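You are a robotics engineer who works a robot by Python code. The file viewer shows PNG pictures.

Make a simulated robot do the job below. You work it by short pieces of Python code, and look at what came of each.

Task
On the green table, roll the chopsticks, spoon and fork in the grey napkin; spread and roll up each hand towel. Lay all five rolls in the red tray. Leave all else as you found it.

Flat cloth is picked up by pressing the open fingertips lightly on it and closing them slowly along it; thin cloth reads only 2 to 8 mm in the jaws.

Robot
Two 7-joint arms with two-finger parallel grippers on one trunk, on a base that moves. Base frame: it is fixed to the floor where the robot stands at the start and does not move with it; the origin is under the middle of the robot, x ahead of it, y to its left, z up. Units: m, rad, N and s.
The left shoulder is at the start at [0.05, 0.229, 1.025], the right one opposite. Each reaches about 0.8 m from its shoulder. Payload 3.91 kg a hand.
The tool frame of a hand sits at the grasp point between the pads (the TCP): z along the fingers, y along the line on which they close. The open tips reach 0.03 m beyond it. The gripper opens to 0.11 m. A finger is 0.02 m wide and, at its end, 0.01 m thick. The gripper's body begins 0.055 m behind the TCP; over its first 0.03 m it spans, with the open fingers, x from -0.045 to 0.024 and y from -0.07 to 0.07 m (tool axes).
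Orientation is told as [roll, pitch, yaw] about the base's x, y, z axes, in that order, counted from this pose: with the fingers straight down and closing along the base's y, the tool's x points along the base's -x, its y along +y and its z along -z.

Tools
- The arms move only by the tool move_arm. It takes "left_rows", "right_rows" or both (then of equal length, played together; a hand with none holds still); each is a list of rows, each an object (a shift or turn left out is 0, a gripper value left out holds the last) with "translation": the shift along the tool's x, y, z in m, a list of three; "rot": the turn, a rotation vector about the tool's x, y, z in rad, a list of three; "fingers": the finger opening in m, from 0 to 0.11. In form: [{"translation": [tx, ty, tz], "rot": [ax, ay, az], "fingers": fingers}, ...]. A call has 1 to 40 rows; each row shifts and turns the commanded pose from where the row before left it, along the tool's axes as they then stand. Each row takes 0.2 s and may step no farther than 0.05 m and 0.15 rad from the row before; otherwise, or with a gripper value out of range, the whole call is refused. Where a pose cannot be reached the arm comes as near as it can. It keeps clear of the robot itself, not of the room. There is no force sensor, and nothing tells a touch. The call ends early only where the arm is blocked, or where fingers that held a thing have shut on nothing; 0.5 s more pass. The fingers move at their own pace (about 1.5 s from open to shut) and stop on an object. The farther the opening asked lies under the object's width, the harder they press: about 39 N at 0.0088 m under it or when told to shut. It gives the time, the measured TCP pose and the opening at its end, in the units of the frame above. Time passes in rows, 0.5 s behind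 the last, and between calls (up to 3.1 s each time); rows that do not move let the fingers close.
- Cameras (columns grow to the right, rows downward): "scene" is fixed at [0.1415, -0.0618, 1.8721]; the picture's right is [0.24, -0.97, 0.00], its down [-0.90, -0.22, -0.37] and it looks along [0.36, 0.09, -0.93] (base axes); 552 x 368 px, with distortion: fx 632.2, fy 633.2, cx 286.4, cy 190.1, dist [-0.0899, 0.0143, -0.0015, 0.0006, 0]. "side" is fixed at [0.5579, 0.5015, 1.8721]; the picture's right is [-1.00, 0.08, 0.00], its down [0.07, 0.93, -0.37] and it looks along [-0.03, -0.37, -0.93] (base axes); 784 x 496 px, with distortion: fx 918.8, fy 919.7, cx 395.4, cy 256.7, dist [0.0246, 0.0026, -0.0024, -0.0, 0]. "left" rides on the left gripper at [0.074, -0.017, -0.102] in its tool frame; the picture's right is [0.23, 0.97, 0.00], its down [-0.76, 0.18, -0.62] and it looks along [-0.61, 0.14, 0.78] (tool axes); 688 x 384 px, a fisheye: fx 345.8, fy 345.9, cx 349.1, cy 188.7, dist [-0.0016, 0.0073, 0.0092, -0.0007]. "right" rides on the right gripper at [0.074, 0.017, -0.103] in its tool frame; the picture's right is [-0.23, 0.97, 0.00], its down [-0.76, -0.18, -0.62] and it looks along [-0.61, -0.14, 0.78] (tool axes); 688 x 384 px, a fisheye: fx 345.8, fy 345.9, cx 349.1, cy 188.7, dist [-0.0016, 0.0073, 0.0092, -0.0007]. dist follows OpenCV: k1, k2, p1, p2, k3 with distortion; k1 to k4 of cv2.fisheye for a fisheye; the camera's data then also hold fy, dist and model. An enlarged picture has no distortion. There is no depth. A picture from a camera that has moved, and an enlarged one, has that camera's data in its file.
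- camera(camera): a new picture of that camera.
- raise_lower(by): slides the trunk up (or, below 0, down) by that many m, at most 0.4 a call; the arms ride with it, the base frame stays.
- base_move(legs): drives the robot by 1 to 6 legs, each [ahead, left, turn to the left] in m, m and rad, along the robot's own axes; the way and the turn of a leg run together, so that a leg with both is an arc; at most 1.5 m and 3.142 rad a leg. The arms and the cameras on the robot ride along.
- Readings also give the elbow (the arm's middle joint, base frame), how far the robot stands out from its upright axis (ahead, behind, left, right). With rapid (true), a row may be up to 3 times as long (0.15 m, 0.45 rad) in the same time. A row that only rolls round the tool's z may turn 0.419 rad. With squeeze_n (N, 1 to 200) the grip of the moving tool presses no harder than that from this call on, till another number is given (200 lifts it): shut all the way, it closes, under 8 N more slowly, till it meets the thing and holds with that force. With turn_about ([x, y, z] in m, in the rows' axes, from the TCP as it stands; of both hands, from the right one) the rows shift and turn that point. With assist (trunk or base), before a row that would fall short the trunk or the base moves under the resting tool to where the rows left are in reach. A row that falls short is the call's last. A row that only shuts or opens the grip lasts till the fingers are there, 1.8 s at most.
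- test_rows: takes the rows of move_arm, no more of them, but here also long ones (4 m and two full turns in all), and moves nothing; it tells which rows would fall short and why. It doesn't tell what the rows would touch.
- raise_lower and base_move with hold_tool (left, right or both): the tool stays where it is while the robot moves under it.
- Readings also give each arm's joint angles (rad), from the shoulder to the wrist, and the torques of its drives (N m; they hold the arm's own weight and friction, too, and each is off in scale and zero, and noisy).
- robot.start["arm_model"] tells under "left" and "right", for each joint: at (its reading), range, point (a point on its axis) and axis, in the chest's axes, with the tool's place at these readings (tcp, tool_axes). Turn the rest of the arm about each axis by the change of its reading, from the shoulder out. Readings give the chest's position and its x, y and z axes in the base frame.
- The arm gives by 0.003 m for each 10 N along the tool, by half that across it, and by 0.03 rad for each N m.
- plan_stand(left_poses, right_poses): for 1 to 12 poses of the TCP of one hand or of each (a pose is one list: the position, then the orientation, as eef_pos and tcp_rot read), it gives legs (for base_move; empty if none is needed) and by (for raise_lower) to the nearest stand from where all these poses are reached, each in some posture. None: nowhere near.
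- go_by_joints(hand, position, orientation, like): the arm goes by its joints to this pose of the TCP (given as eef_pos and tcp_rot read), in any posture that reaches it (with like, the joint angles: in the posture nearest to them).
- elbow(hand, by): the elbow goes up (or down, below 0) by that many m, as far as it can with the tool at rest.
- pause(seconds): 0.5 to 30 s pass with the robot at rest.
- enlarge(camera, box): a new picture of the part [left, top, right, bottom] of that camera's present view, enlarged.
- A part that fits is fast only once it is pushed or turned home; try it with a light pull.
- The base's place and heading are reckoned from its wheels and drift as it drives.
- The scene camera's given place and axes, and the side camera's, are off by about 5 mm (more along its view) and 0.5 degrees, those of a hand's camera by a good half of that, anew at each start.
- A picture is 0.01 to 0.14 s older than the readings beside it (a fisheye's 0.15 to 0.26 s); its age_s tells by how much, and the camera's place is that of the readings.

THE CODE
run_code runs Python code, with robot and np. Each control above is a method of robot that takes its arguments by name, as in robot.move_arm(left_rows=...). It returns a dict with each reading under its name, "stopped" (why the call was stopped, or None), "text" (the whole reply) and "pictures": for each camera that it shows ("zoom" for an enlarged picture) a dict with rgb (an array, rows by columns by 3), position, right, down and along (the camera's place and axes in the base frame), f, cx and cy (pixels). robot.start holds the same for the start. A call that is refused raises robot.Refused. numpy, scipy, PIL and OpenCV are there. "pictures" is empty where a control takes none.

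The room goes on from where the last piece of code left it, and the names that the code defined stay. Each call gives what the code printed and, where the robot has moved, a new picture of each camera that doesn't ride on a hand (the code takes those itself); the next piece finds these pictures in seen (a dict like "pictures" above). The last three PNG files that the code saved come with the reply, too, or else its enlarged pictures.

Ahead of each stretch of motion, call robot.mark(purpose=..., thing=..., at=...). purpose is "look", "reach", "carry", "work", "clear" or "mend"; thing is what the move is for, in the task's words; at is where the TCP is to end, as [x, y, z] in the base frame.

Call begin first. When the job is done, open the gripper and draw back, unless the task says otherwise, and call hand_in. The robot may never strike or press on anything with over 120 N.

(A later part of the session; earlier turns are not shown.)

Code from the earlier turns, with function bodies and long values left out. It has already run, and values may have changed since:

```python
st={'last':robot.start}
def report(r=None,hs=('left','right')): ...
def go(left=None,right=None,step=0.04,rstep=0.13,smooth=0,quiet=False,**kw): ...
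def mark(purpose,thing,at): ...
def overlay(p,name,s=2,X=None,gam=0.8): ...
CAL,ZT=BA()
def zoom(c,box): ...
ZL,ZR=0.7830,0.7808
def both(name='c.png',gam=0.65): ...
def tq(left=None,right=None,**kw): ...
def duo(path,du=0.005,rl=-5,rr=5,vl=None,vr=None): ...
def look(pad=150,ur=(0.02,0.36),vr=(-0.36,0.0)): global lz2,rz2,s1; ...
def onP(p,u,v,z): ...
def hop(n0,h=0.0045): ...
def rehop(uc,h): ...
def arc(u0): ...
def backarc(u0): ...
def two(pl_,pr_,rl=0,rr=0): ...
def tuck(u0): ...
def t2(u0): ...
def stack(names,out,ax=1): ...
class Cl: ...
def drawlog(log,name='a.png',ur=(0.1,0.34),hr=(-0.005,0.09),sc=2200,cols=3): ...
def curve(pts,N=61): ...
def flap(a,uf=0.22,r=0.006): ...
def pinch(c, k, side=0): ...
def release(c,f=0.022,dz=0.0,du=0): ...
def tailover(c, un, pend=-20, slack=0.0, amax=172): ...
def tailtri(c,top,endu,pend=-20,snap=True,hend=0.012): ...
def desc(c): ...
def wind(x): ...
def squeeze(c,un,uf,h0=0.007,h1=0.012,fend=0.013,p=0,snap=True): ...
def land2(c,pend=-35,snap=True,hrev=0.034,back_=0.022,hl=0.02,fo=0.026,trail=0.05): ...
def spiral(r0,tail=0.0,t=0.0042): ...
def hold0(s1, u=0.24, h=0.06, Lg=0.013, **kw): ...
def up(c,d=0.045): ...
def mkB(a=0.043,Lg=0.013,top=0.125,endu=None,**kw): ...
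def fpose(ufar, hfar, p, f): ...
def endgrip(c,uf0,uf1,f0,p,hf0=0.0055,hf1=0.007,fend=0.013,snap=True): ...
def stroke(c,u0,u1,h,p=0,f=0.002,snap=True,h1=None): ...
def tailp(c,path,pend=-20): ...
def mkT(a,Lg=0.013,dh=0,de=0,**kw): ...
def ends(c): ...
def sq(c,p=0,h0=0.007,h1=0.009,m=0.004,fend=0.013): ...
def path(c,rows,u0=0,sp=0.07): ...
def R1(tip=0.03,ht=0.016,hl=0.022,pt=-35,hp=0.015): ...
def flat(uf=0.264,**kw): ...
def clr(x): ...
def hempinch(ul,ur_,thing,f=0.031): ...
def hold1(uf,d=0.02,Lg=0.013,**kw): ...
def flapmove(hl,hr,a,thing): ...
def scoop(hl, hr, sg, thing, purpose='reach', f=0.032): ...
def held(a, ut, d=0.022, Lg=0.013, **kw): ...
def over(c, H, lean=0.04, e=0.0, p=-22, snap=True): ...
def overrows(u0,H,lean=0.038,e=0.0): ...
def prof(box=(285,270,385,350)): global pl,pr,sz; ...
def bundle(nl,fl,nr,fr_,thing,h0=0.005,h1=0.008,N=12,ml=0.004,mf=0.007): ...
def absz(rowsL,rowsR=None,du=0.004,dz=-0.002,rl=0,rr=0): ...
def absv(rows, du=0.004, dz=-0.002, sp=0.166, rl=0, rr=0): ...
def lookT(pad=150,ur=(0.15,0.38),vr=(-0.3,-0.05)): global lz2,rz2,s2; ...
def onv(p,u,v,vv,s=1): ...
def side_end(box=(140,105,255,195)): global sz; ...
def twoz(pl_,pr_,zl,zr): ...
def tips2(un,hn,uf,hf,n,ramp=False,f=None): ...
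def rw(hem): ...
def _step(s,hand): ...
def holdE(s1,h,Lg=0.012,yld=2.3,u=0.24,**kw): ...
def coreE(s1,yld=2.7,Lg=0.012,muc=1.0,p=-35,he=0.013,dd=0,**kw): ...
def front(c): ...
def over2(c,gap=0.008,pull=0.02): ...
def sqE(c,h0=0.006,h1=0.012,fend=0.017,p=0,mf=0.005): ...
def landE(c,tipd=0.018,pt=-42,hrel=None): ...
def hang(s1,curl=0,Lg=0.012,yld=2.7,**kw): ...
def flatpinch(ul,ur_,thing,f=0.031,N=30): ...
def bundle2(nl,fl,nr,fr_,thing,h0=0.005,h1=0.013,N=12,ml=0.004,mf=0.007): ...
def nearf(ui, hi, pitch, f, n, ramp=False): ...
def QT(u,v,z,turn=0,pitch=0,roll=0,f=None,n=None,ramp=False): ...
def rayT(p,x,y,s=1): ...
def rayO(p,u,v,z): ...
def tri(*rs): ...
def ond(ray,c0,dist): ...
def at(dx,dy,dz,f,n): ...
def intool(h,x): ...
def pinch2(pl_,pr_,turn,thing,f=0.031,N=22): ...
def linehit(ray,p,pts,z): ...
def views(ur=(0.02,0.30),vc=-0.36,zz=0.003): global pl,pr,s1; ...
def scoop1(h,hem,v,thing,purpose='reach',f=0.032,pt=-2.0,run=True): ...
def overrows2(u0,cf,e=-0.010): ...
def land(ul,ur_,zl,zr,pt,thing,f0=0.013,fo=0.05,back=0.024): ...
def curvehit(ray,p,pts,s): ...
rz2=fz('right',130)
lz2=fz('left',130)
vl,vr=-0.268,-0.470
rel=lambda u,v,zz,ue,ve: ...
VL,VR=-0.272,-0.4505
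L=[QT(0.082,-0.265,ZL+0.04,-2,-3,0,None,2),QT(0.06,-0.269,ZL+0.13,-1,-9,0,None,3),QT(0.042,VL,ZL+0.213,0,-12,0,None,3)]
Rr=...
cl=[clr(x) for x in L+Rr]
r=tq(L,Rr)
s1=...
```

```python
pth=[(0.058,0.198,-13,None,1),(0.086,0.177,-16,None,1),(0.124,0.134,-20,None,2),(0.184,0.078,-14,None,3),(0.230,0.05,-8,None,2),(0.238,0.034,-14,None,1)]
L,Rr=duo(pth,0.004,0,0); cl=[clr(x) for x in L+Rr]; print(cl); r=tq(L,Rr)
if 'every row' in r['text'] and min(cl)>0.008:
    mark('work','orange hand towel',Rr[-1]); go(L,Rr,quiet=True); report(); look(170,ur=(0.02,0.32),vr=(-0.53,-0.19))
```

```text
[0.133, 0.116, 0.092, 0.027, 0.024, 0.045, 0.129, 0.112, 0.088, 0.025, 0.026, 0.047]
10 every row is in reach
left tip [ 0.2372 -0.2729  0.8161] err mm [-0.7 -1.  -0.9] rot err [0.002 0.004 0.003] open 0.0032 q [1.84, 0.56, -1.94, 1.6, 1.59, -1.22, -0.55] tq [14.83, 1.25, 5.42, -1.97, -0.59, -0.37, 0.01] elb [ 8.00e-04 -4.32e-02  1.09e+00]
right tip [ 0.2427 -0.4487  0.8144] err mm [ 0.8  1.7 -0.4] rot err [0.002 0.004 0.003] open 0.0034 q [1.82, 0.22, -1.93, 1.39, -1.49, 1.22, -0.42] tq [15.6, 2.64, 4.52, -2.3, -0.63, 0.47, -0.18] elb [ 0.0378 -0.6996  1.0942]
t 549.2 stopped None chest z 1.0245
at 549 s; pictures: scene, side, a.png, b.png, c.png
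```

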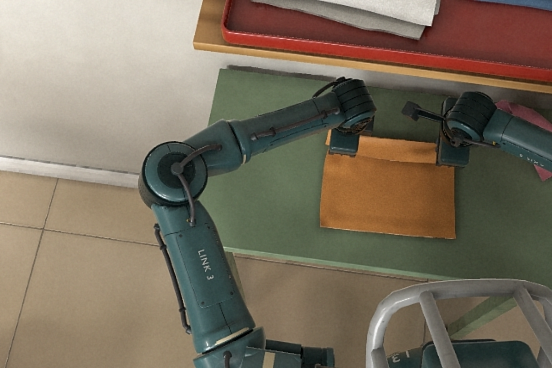

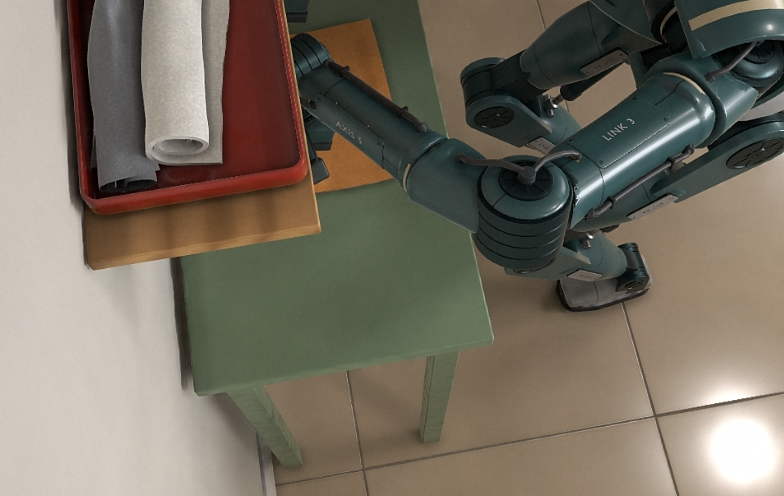

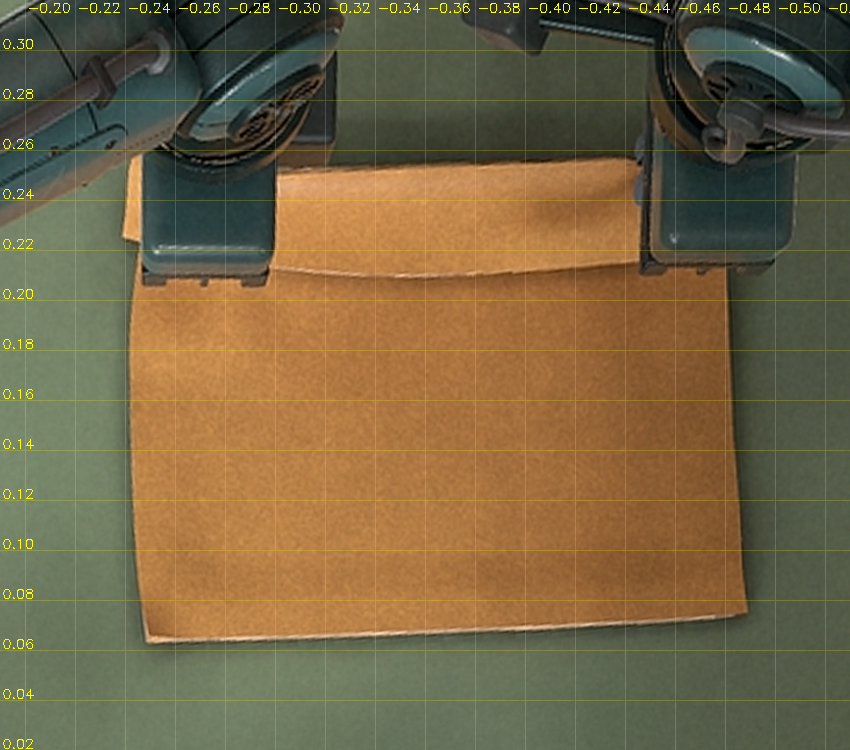

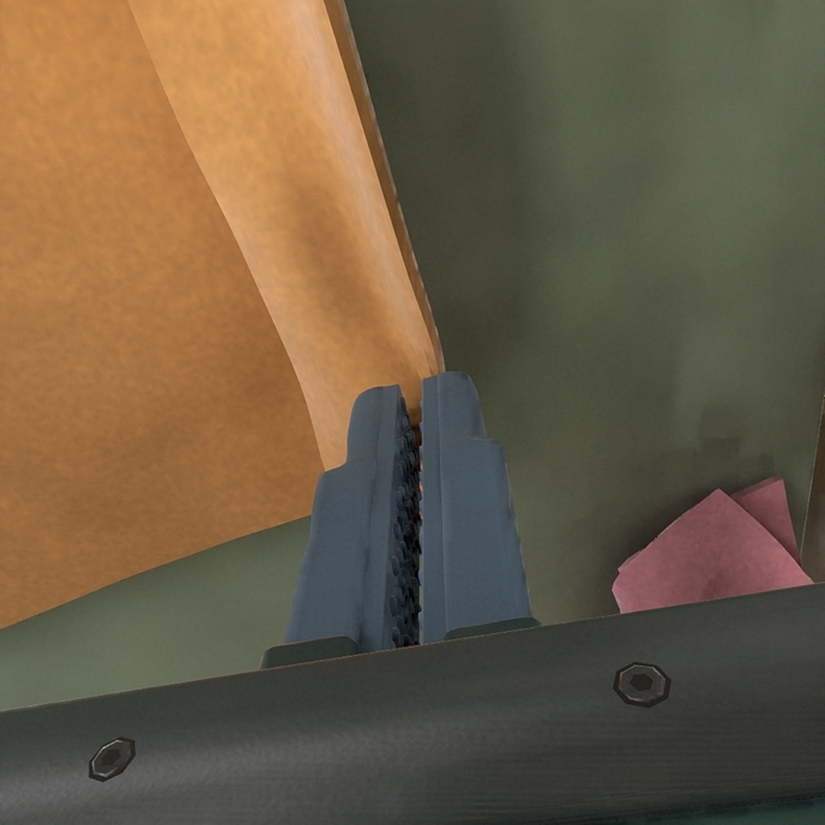

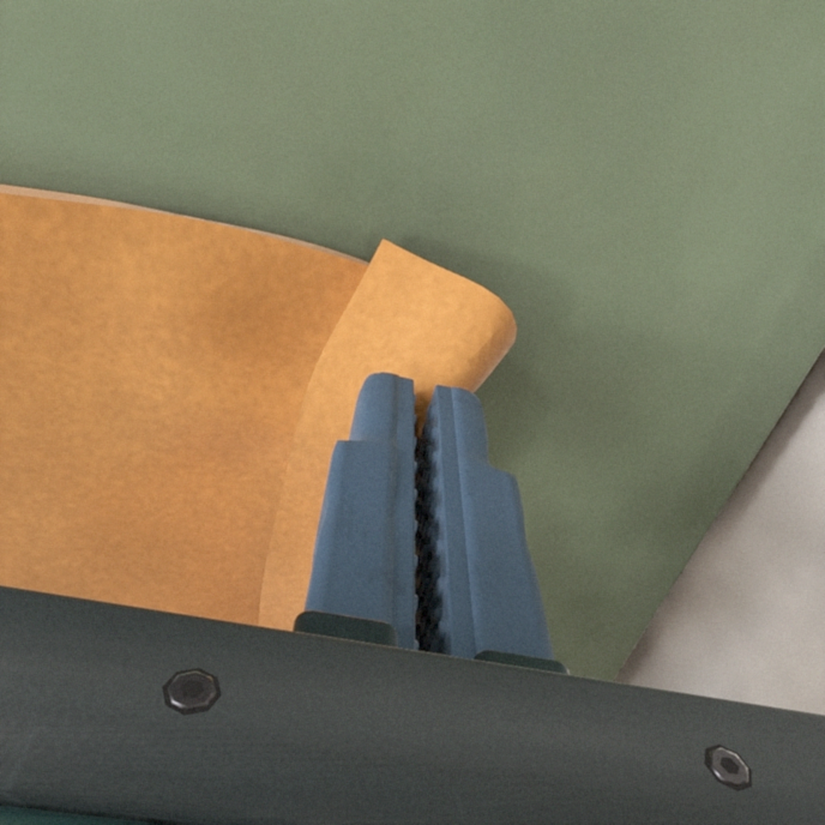

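```python
pth=[(0.233,0.045,-26,None,2),(0.224,0.050,-39,None,2)]
L,Rr=duo(pth,0.005,0,0); cl=[clr(x) for x in L+Rr]; print(cl); r=tq(L,Rr)
if 'every row' in r['text'] and min(cl)>0.008:
    mark('work','orange hand towel',Rr[-1]); go(L,Rr,quiet=True); report(); look(170,ur=(0.02,0.32),vr=(-0.53,-0.19))
```

```text
[0.061, 0.108, 0.061, 0.107]
4 every row is in reach
left tip [ 0.2238 -0.2723  0.8326] err mm [-0.2 -0.4 -0.4] rot err [ 0.002 -0.     0.001] open 0.0032 q [1.9, 0.7, -2.03, 2.02, 0.97, -1.12, -0.04] tq [12.71, -0.32, 5.33, -1.5, -0.69, -0.67, 0.02] elb [-0.0238 -0.0088  1.097 ]
right tip [ 0.23   -0.449   0.8318] err mm [1.  1.3 1. ] rot err [ 0.002 -0.     0.006] open 0.0036 q [1.96, 0.26, -2.08, 1.82, -2.04, 1.1, 0.17] tq [13.51, 2.13, 4.54, -2.16, -0.58, 0.68, -0.23] elb [ 0.0245 -0.7134  1.131 ]
t 550.5 stopped None chest z 1.0247
at 550 s; pictures: scene, side, a.png, b.png, c.png
```

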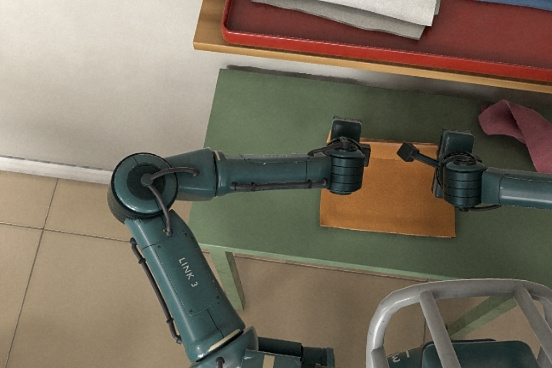

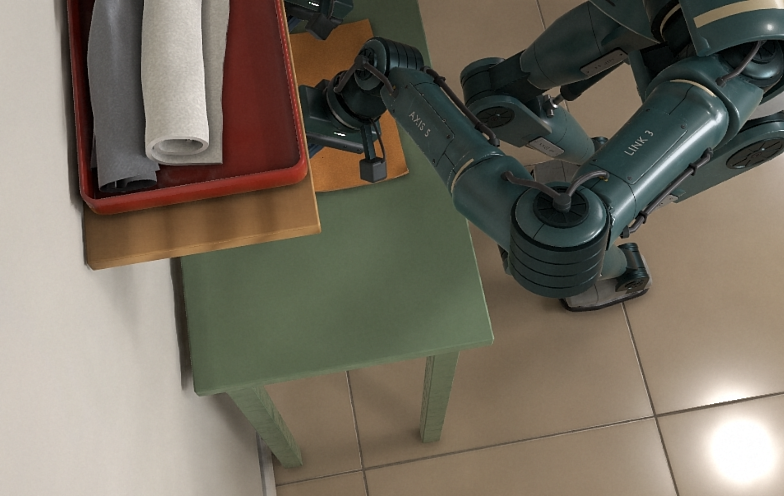

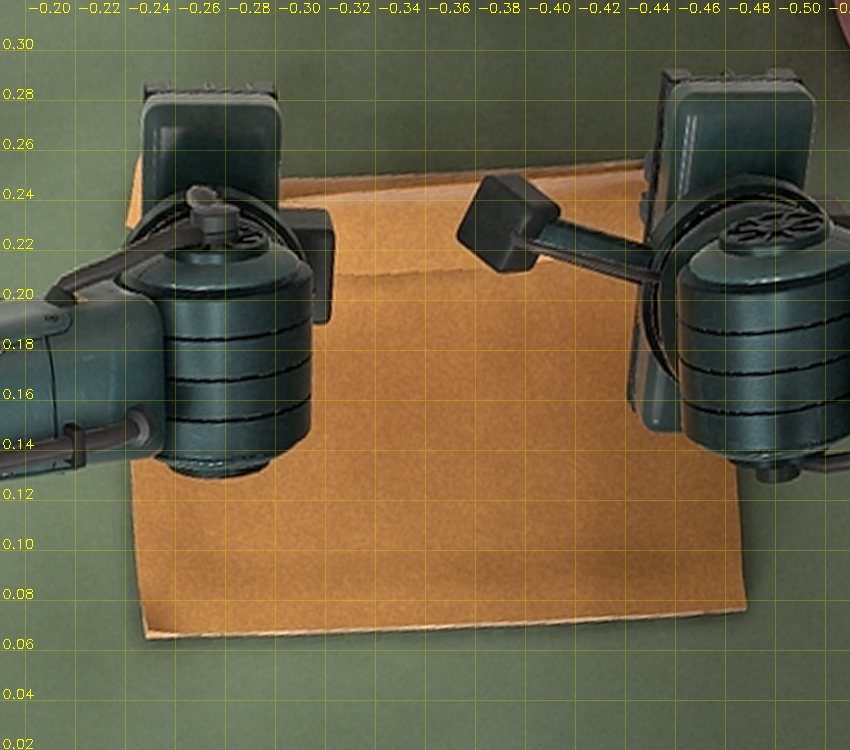

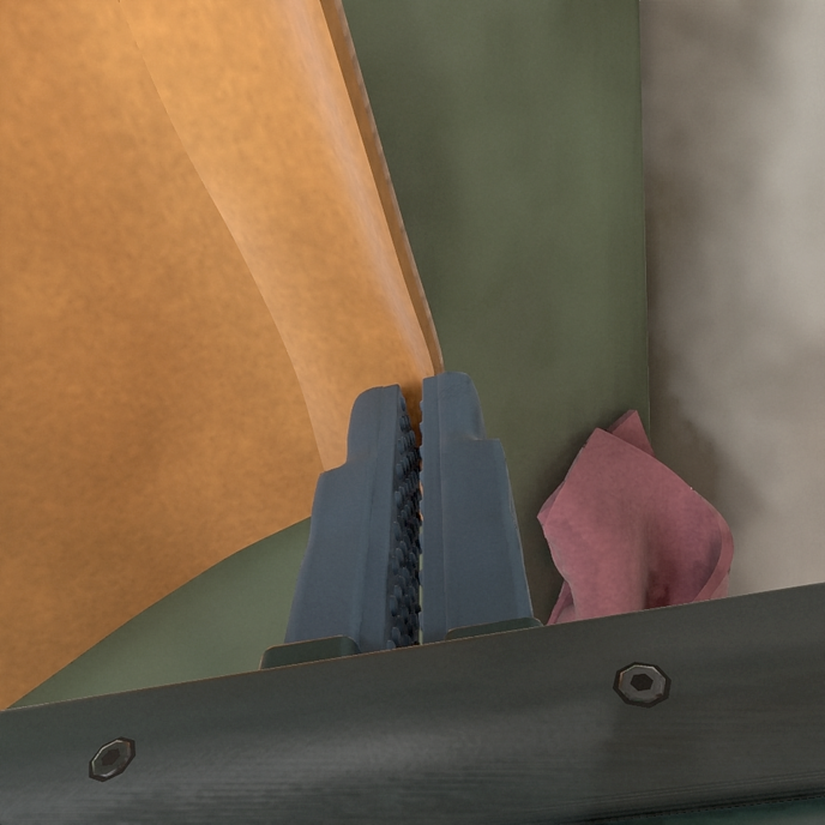

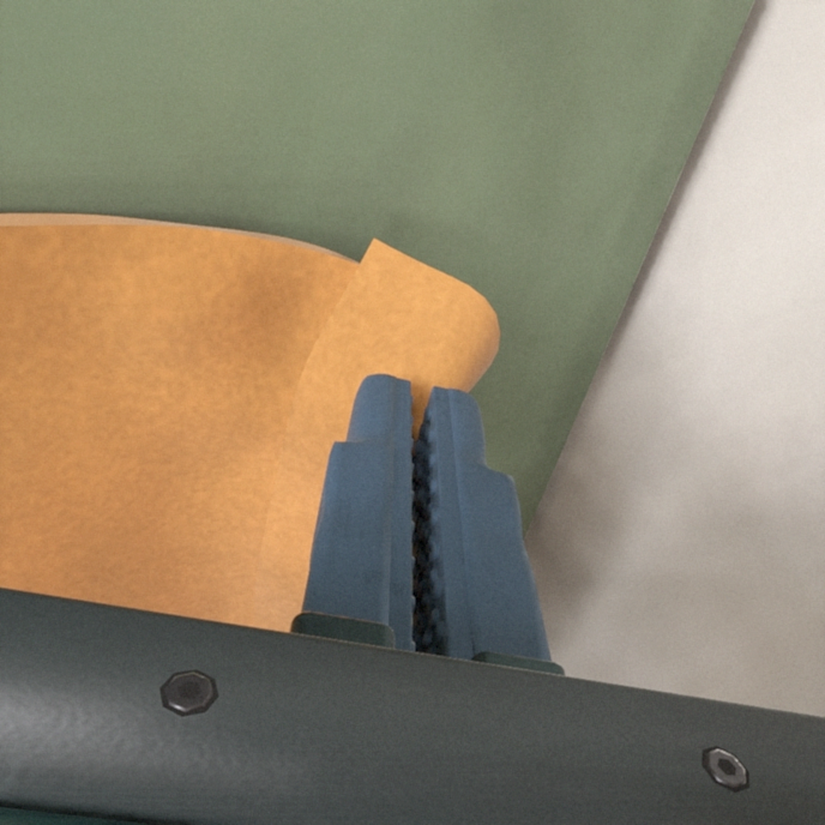

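```python
hem=[(0.2105,-0.31),(0.2098,-0.345),(0.2125,-0.38),(0.216,-0.42),(0.218,-0.45)]
for px in [(122,5),(200,170),(280,330),(322,460)]:
    x=linehit(rayT(rz2,*px,1.2),s1,hem,ZT+0.01); print('hem',px,x,intool('right',x[0]))
rear=[(0.249,-0.30),(0.252,-0.36),(0.256,-0.44)]
for px in [(345,5),(395,180),(440,350)]: print('rear',px,linehit(rayT(rz2,*px,1.2),s1,rear,ZT+0.01))
print('L corner',tri(rayT(lz2,374,239,1.2),rayO(s1,0.229,-0.240,ZT+0.01)))
```

```text
hem (122, 5) (array([ 0.2296, -0.3654,  0.7562]), [0.0001, 0.0001]) [ 0.0834 -0.0477  0.0589]
hem (200, 170) (array([ 0.2338, -0.4009,  0.7532]), [0.0002, 0.0002]) [ 0.0479 -0.0464  0.0637]
hem (280, 330) (array([ 0.2465, -0.454 ,  0.7351]), [0.0, 0.0]) [-0.0053 -0.0481  0.0855]
hem (322, 460) (array([ 0.2014, -0.4427,  0.835 ]), [0.0028, 0.0028]) [ 0.0065 -0.0202 -0.0205]
rear (345, 5) (array([ 0.2251, -0.3762,  0.849 ]), [0.0004, 0.0004])
rear (395, 180) (array([ 0.2218, -0.3971,  0.8567]), [0.0003, 0.0003])
rear (440, 350) (array([ 0.2242, -0.4254,  0.8548]), [0.0001, 0.0001])
L corner (array([ 0.2187, -0.2401,  0.8149]), [0.0002, 0.0002])
at 550 s; pictures: none, as the robot has not moved
```

```python
pth=[(0.223,0.042,-54,None,2),(0.220,0.032,-55,None,1),(0.207,0.031,-54,None,1),(0.195,0.025,-51,None,1)]
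L,Rr=duo(pth,0.006,0,0); r=tq(L,Rr)
if 'every row' in r['text']:
    mark('work','orange hand towel',Rr[-1]); go(L,Rr,quiet=True); report(); look(170,ur=(0.02,0.32),vr=(-0.53,-0.19))
```

```text
5 every row is in reach
left tip [ 0.1947 -0.2723  0.8082] err mm [-0.4 -0.2  0. ] rot err [-0.001 -0.006 -0.002] open 0.0032 q [1.78, 0.73, -2.1, 2.22, 0.5, -1.25, 0.27] tq [11.3, -0.13, 5.17, -0.85, -0.43, -0.7, -0.06] elb [-2.400e-02  3.000e-04  1.066e+00]
right tip [ 0.2021 -0.4492  0.8073] err mm [1.  1.  1.4] rot err [ 0.007 -0.004  0.005] open 0.0036 q [1.9, 0.21, -2.17, 2.0, -2.42, 1.26, 0.54] tq [12.09, 2.8, 3.91, -0.82, -0.37, 0.88, -0.26] elb [ 0.0327 -0.7004  1.114 ]
t 551.8 stopped None chest z 1.025
at 552 s; pictures: scene, side, a.png, b.png, c.png
```

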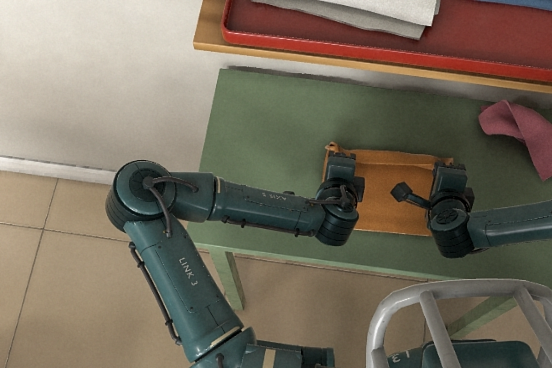

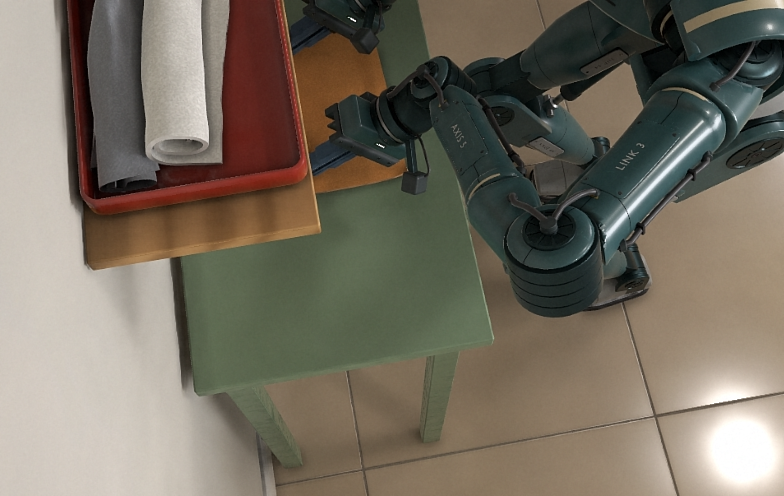

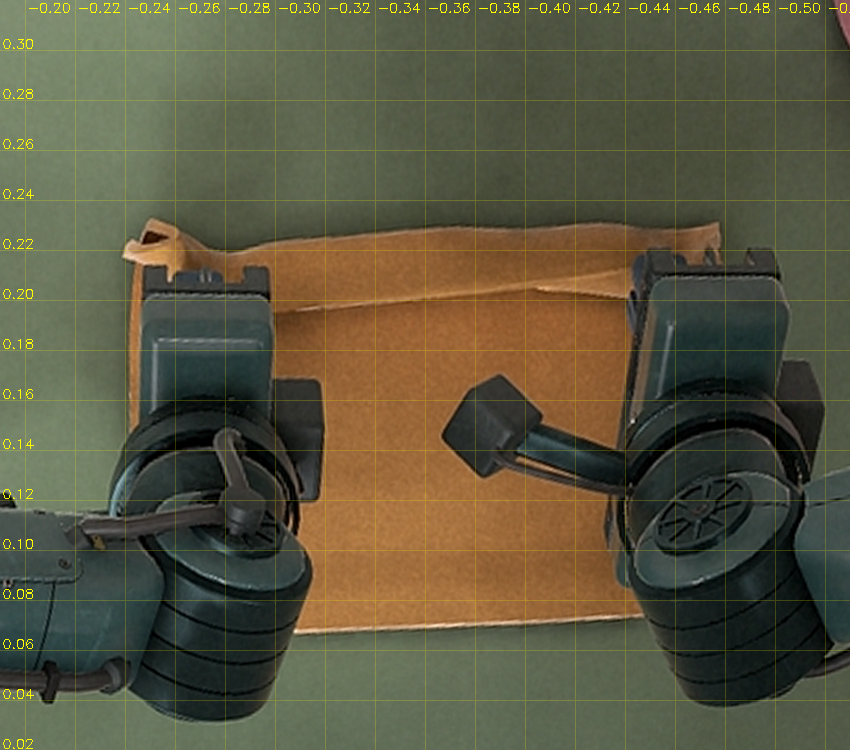

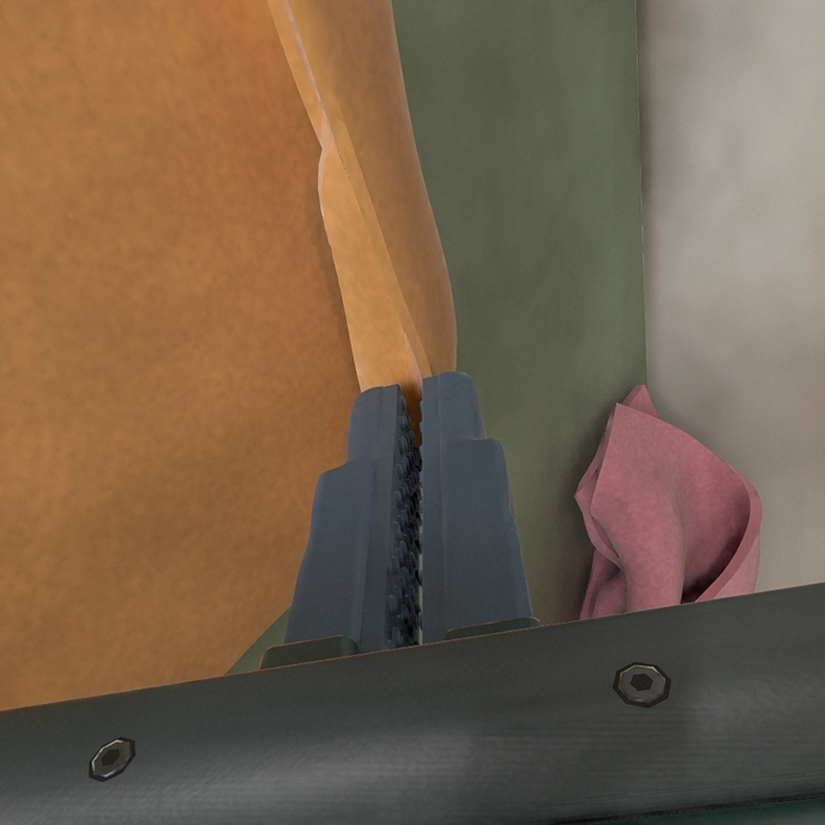

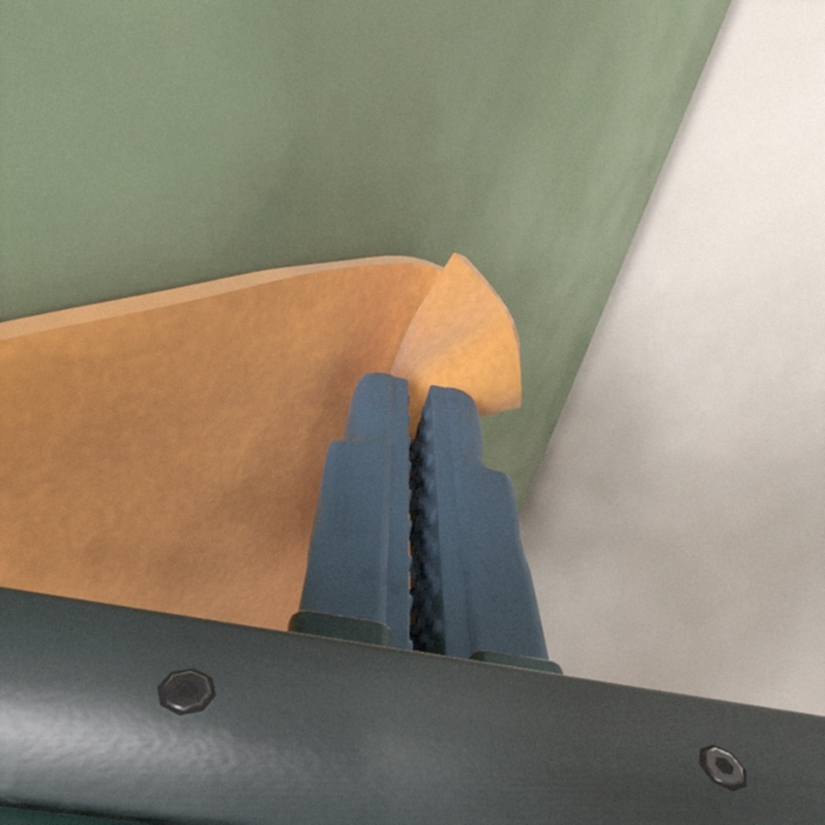

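```python
L,Rr=two([(0.181,0.0155,-46,None,2)],[(0.188,0.015,-46,None,2)])
mark('work','orange hand towel',Rr[-1]); go(L,Rr,quiet=True); report(); look(170,ur=(0.02,0.32),vr=(-0.53,-0.19))
```

```text
left tip [ 0.1804 -0.2728  0.7986] err mm [-0.7 -0.9  0.1] rot err [ 0.002 -0.004  0.001] open 0.0032 q [1.79, 0.73, -2.09, 2.23, 0.6, -1.24, 0.23] tq [11.09, -0.23, 5.13, -0.41, -0.37, -0.75, 0.0] elb [-2.4000e-02  2.0000e-04  1.0678e+00]
right tip [ 0.1892 -0.4491  0.7966] err mm [1.1 1.3 0.7] rot err [ 0.007 -0.004 -0.   ] open 0.0034 q [1.89, 0.22, -2.15, 2.0, -2.33, 1.23, 0.5] tq [12.11, 2.56, 4.14, -0.68, -0.42, 0.74, -0.22] elb [ 0.0337 -0.7024  1.112 ]
t 552.6 stopped None chest z 1.025
at 553 s; pictures: scene, side, a.png, b.png, c.png
```

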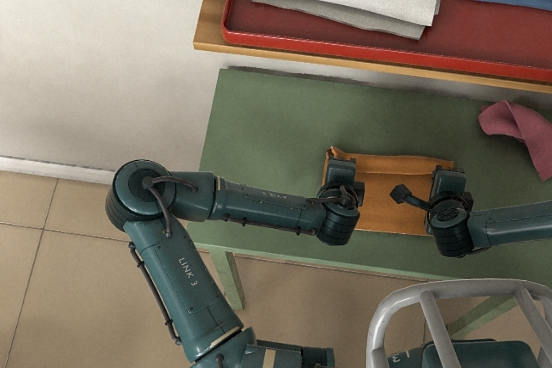

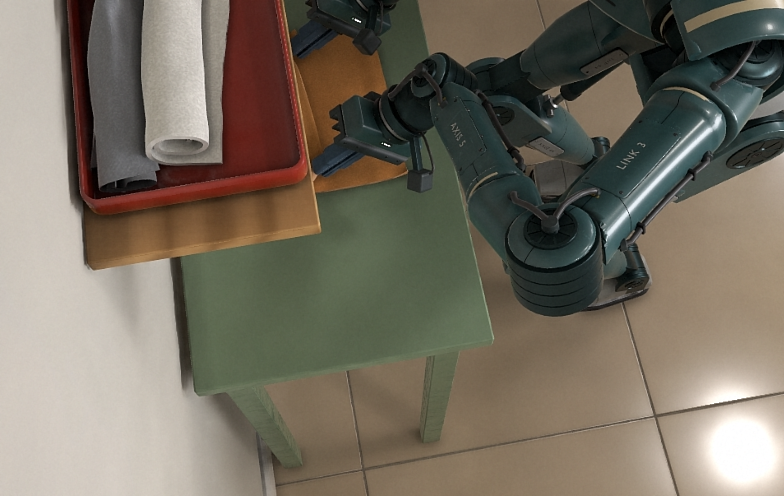

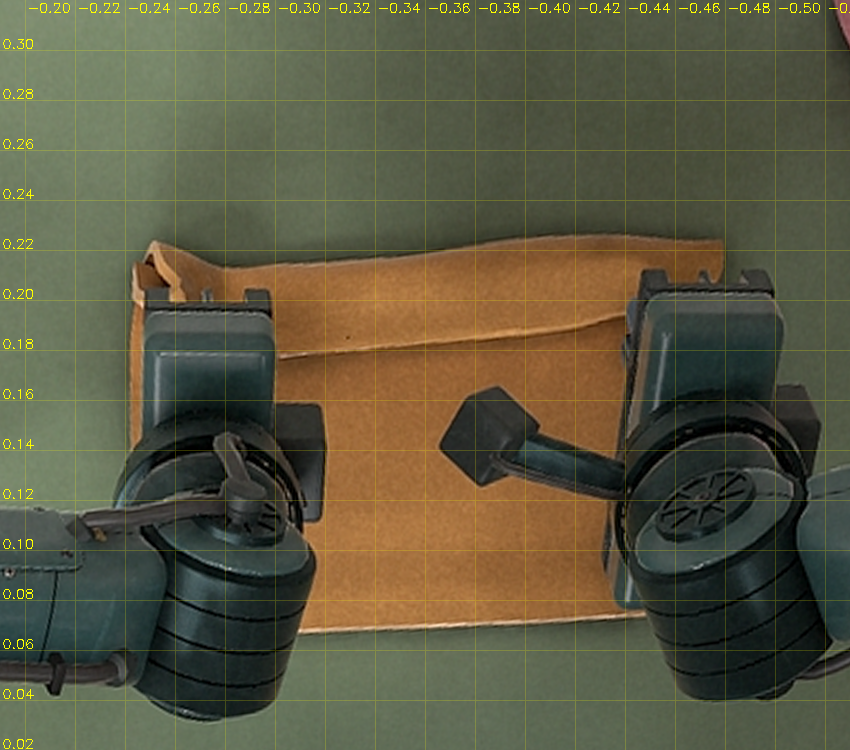

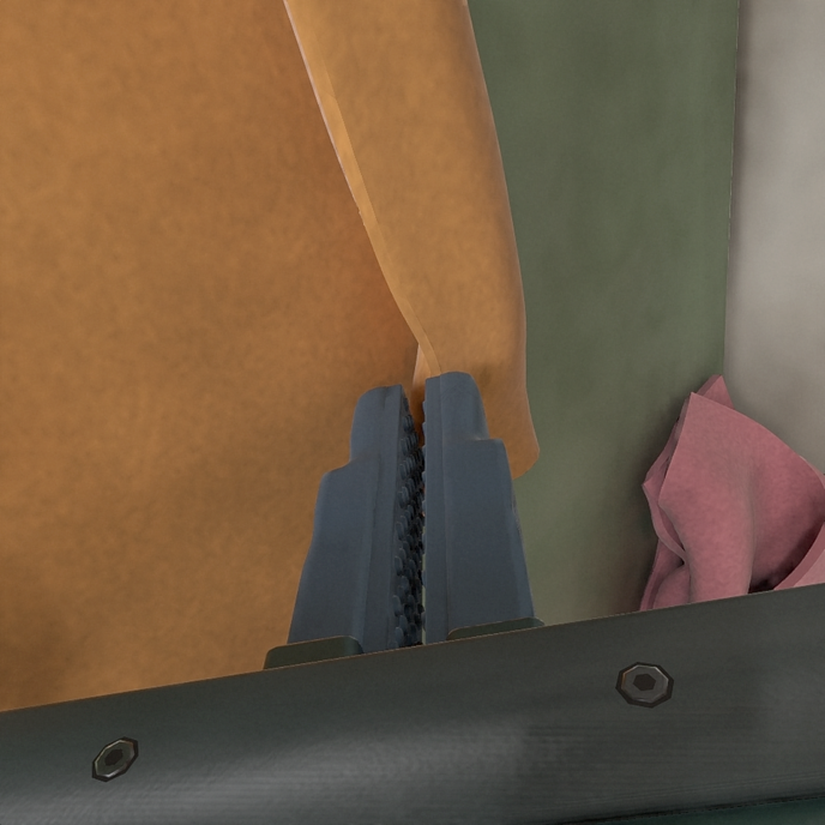

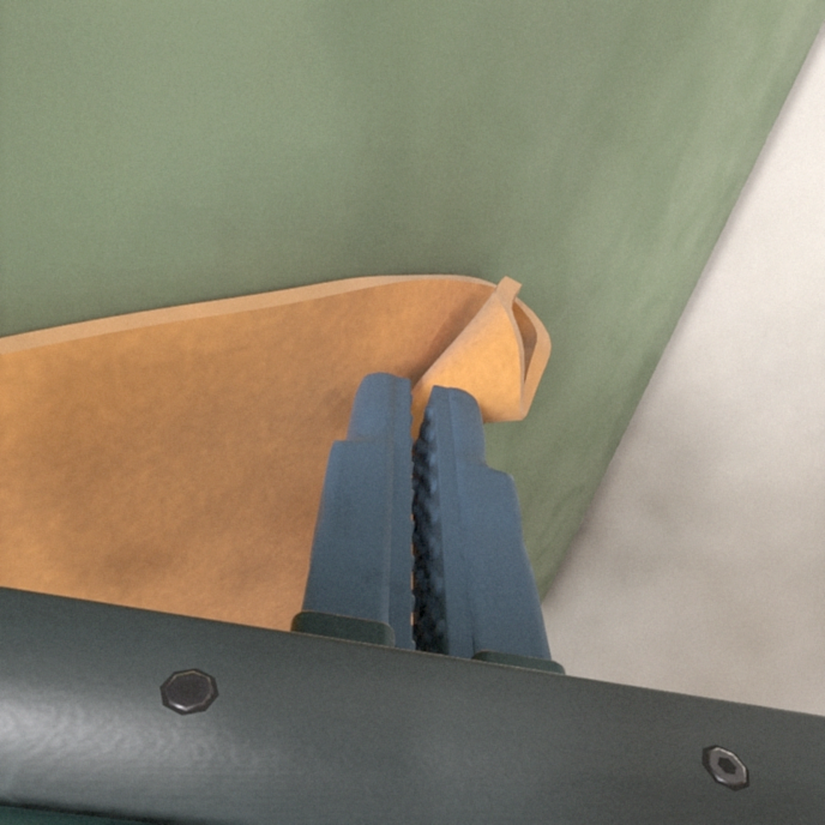

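```python
L,Rr=two([(0.166,0.015,-42,None,2)],[(0.174,0.0145,-42,None,2)])
r=tq(L,Rr)
mark('work','orange hand towel',Rr[-1]); go(L,Rr,quiet=True); report(); look(170,ur=(0.02,0.32),vr=(-0.53,-0.19))
```

```text
2 every row is in reach
left tip [ 0.1659 -0.272   0.7979] err mm [-0.2  0.  -0.2] rot err [ 0.    -0.005 -0.002] open 0.0032 q [1.81, 0.74, -2.08, 2.26, 0.7, -1.23, 0.19] tq [11.51, -0.45, 5.03, -0.58, -0.35, -0.68, -0.01] elb [-0.0278  0.0037  1.0721]
right tip [ 0.174  -0.4493  0.7955] err mm [-0.1  1.1  0.1] rot err [ 0.002 -0.005  0.003] open 0.0034 q [1.91, 0.23, -2.13, 2.02, -2.25, 1.22, 0.46] tq [12.46, 2.83, 4.2, -0.58, -0.35, 0.76, -0.24] elb [ 0.0313 -0.7061  1.1161]
t 553.4 stopped None chest z 1.025
at 553 s; pictures: scene, side, a.png, b.png, c.png
```

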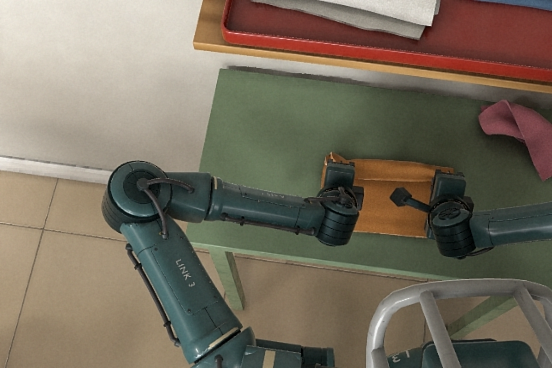

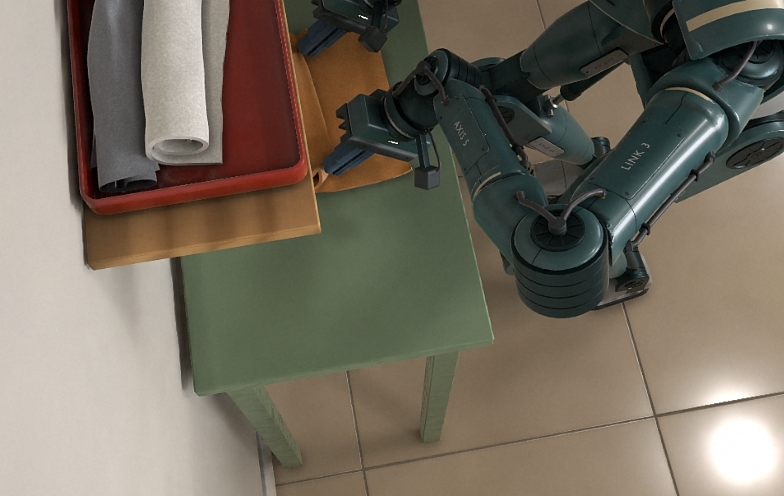

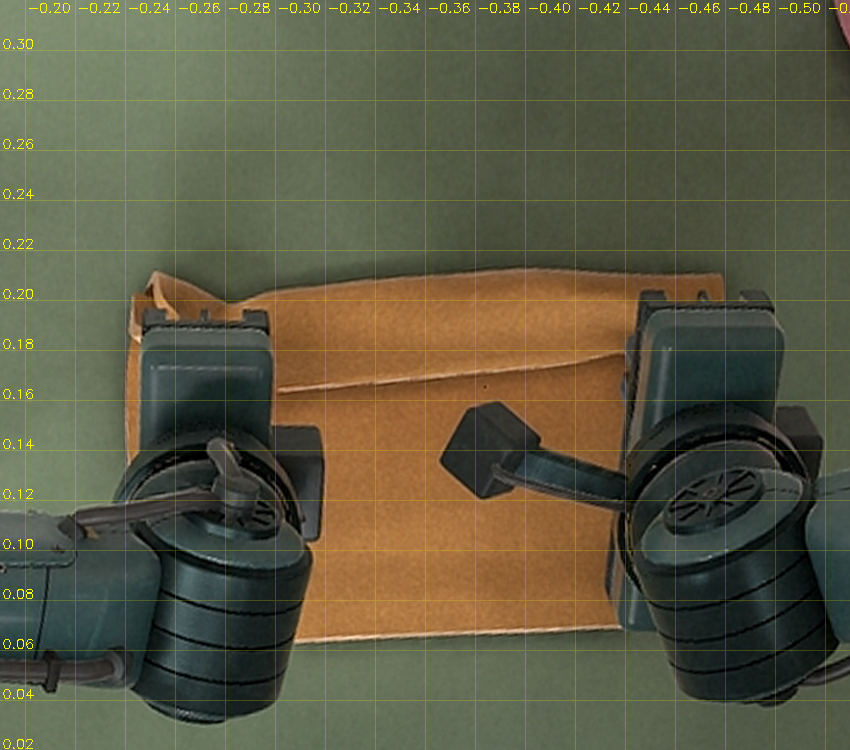

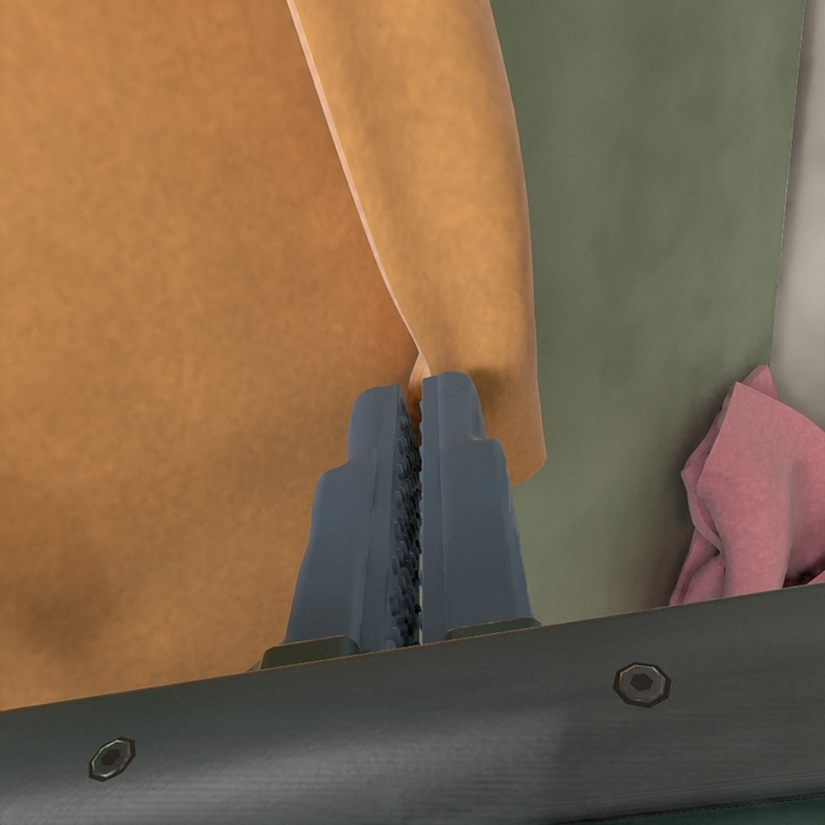

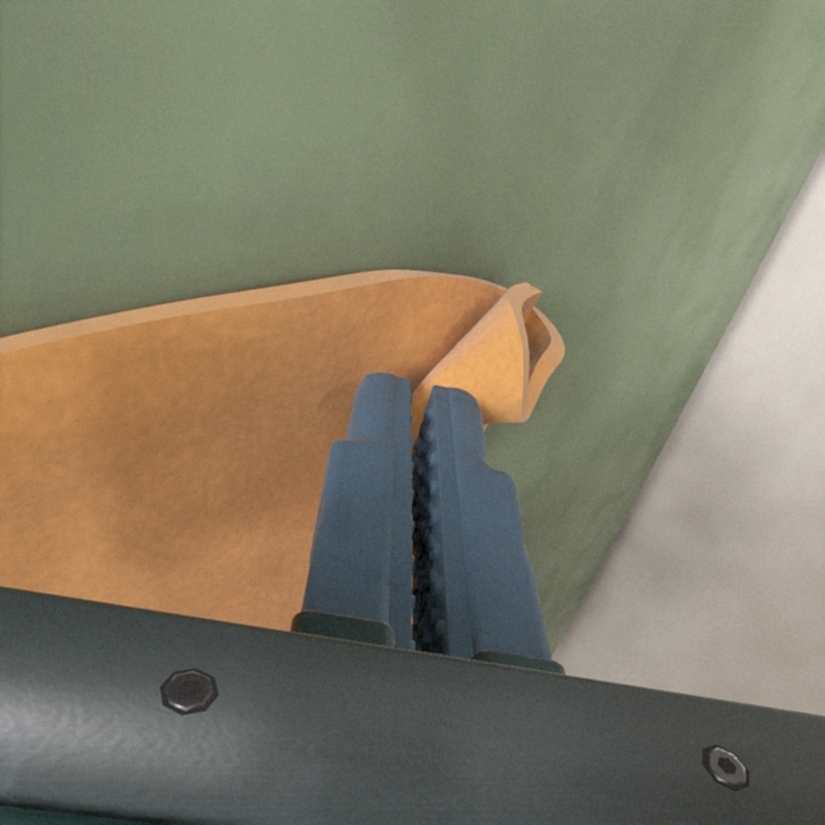

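```python
rel=lambda u,pt:[(u-0.004,0.018,pt,0.013,1),(u-0.015,0.023,pt,0.018,2),(u-0.04,0.044,pt+12,0.026,2),(0.10,0.05,-10,0.032,3)]
L,Rr=two(rel(0.166,-42),rel(0.174,-42)); mark('clear','orange hand towel',L[-1]); go(L,Rr,quiet=True,squeeze_n=200); report(); views()
```

```text
left tip [ 0.1001 -0.2723  0.8329] err mm [ 0.  -0.2 -0.1] rot err [-0.002 -0.004  0.001] open 0.0323 q [1.96, 0.75, -1.93, 2.12, 1.6, -1.31, -0.24] tq [11.17, -0.97, 5.64, -1.12, -0.29, 0.01, 0.01] elb [-0.0396  0.0047  1.11  ]
right tip [ 0.1005 -0.4499  0.8317] err mm [0.6 0.4 1. ] rot err [0.005 0.004 0.003] open 0.0315 q [1.96, 0.34, -1.91, 1.92, -1.46, 1.25, -0.04] tq [11.95, 0.76, 5.8, -1.27, -0.12, 0.01, -0.26] elb [ 0.0184 -0.7362  1.133 ]
t 555.6 stopped None chest z 1.0251
at 556 s; pictures: scene, side, b.png, a.png, c.png
```

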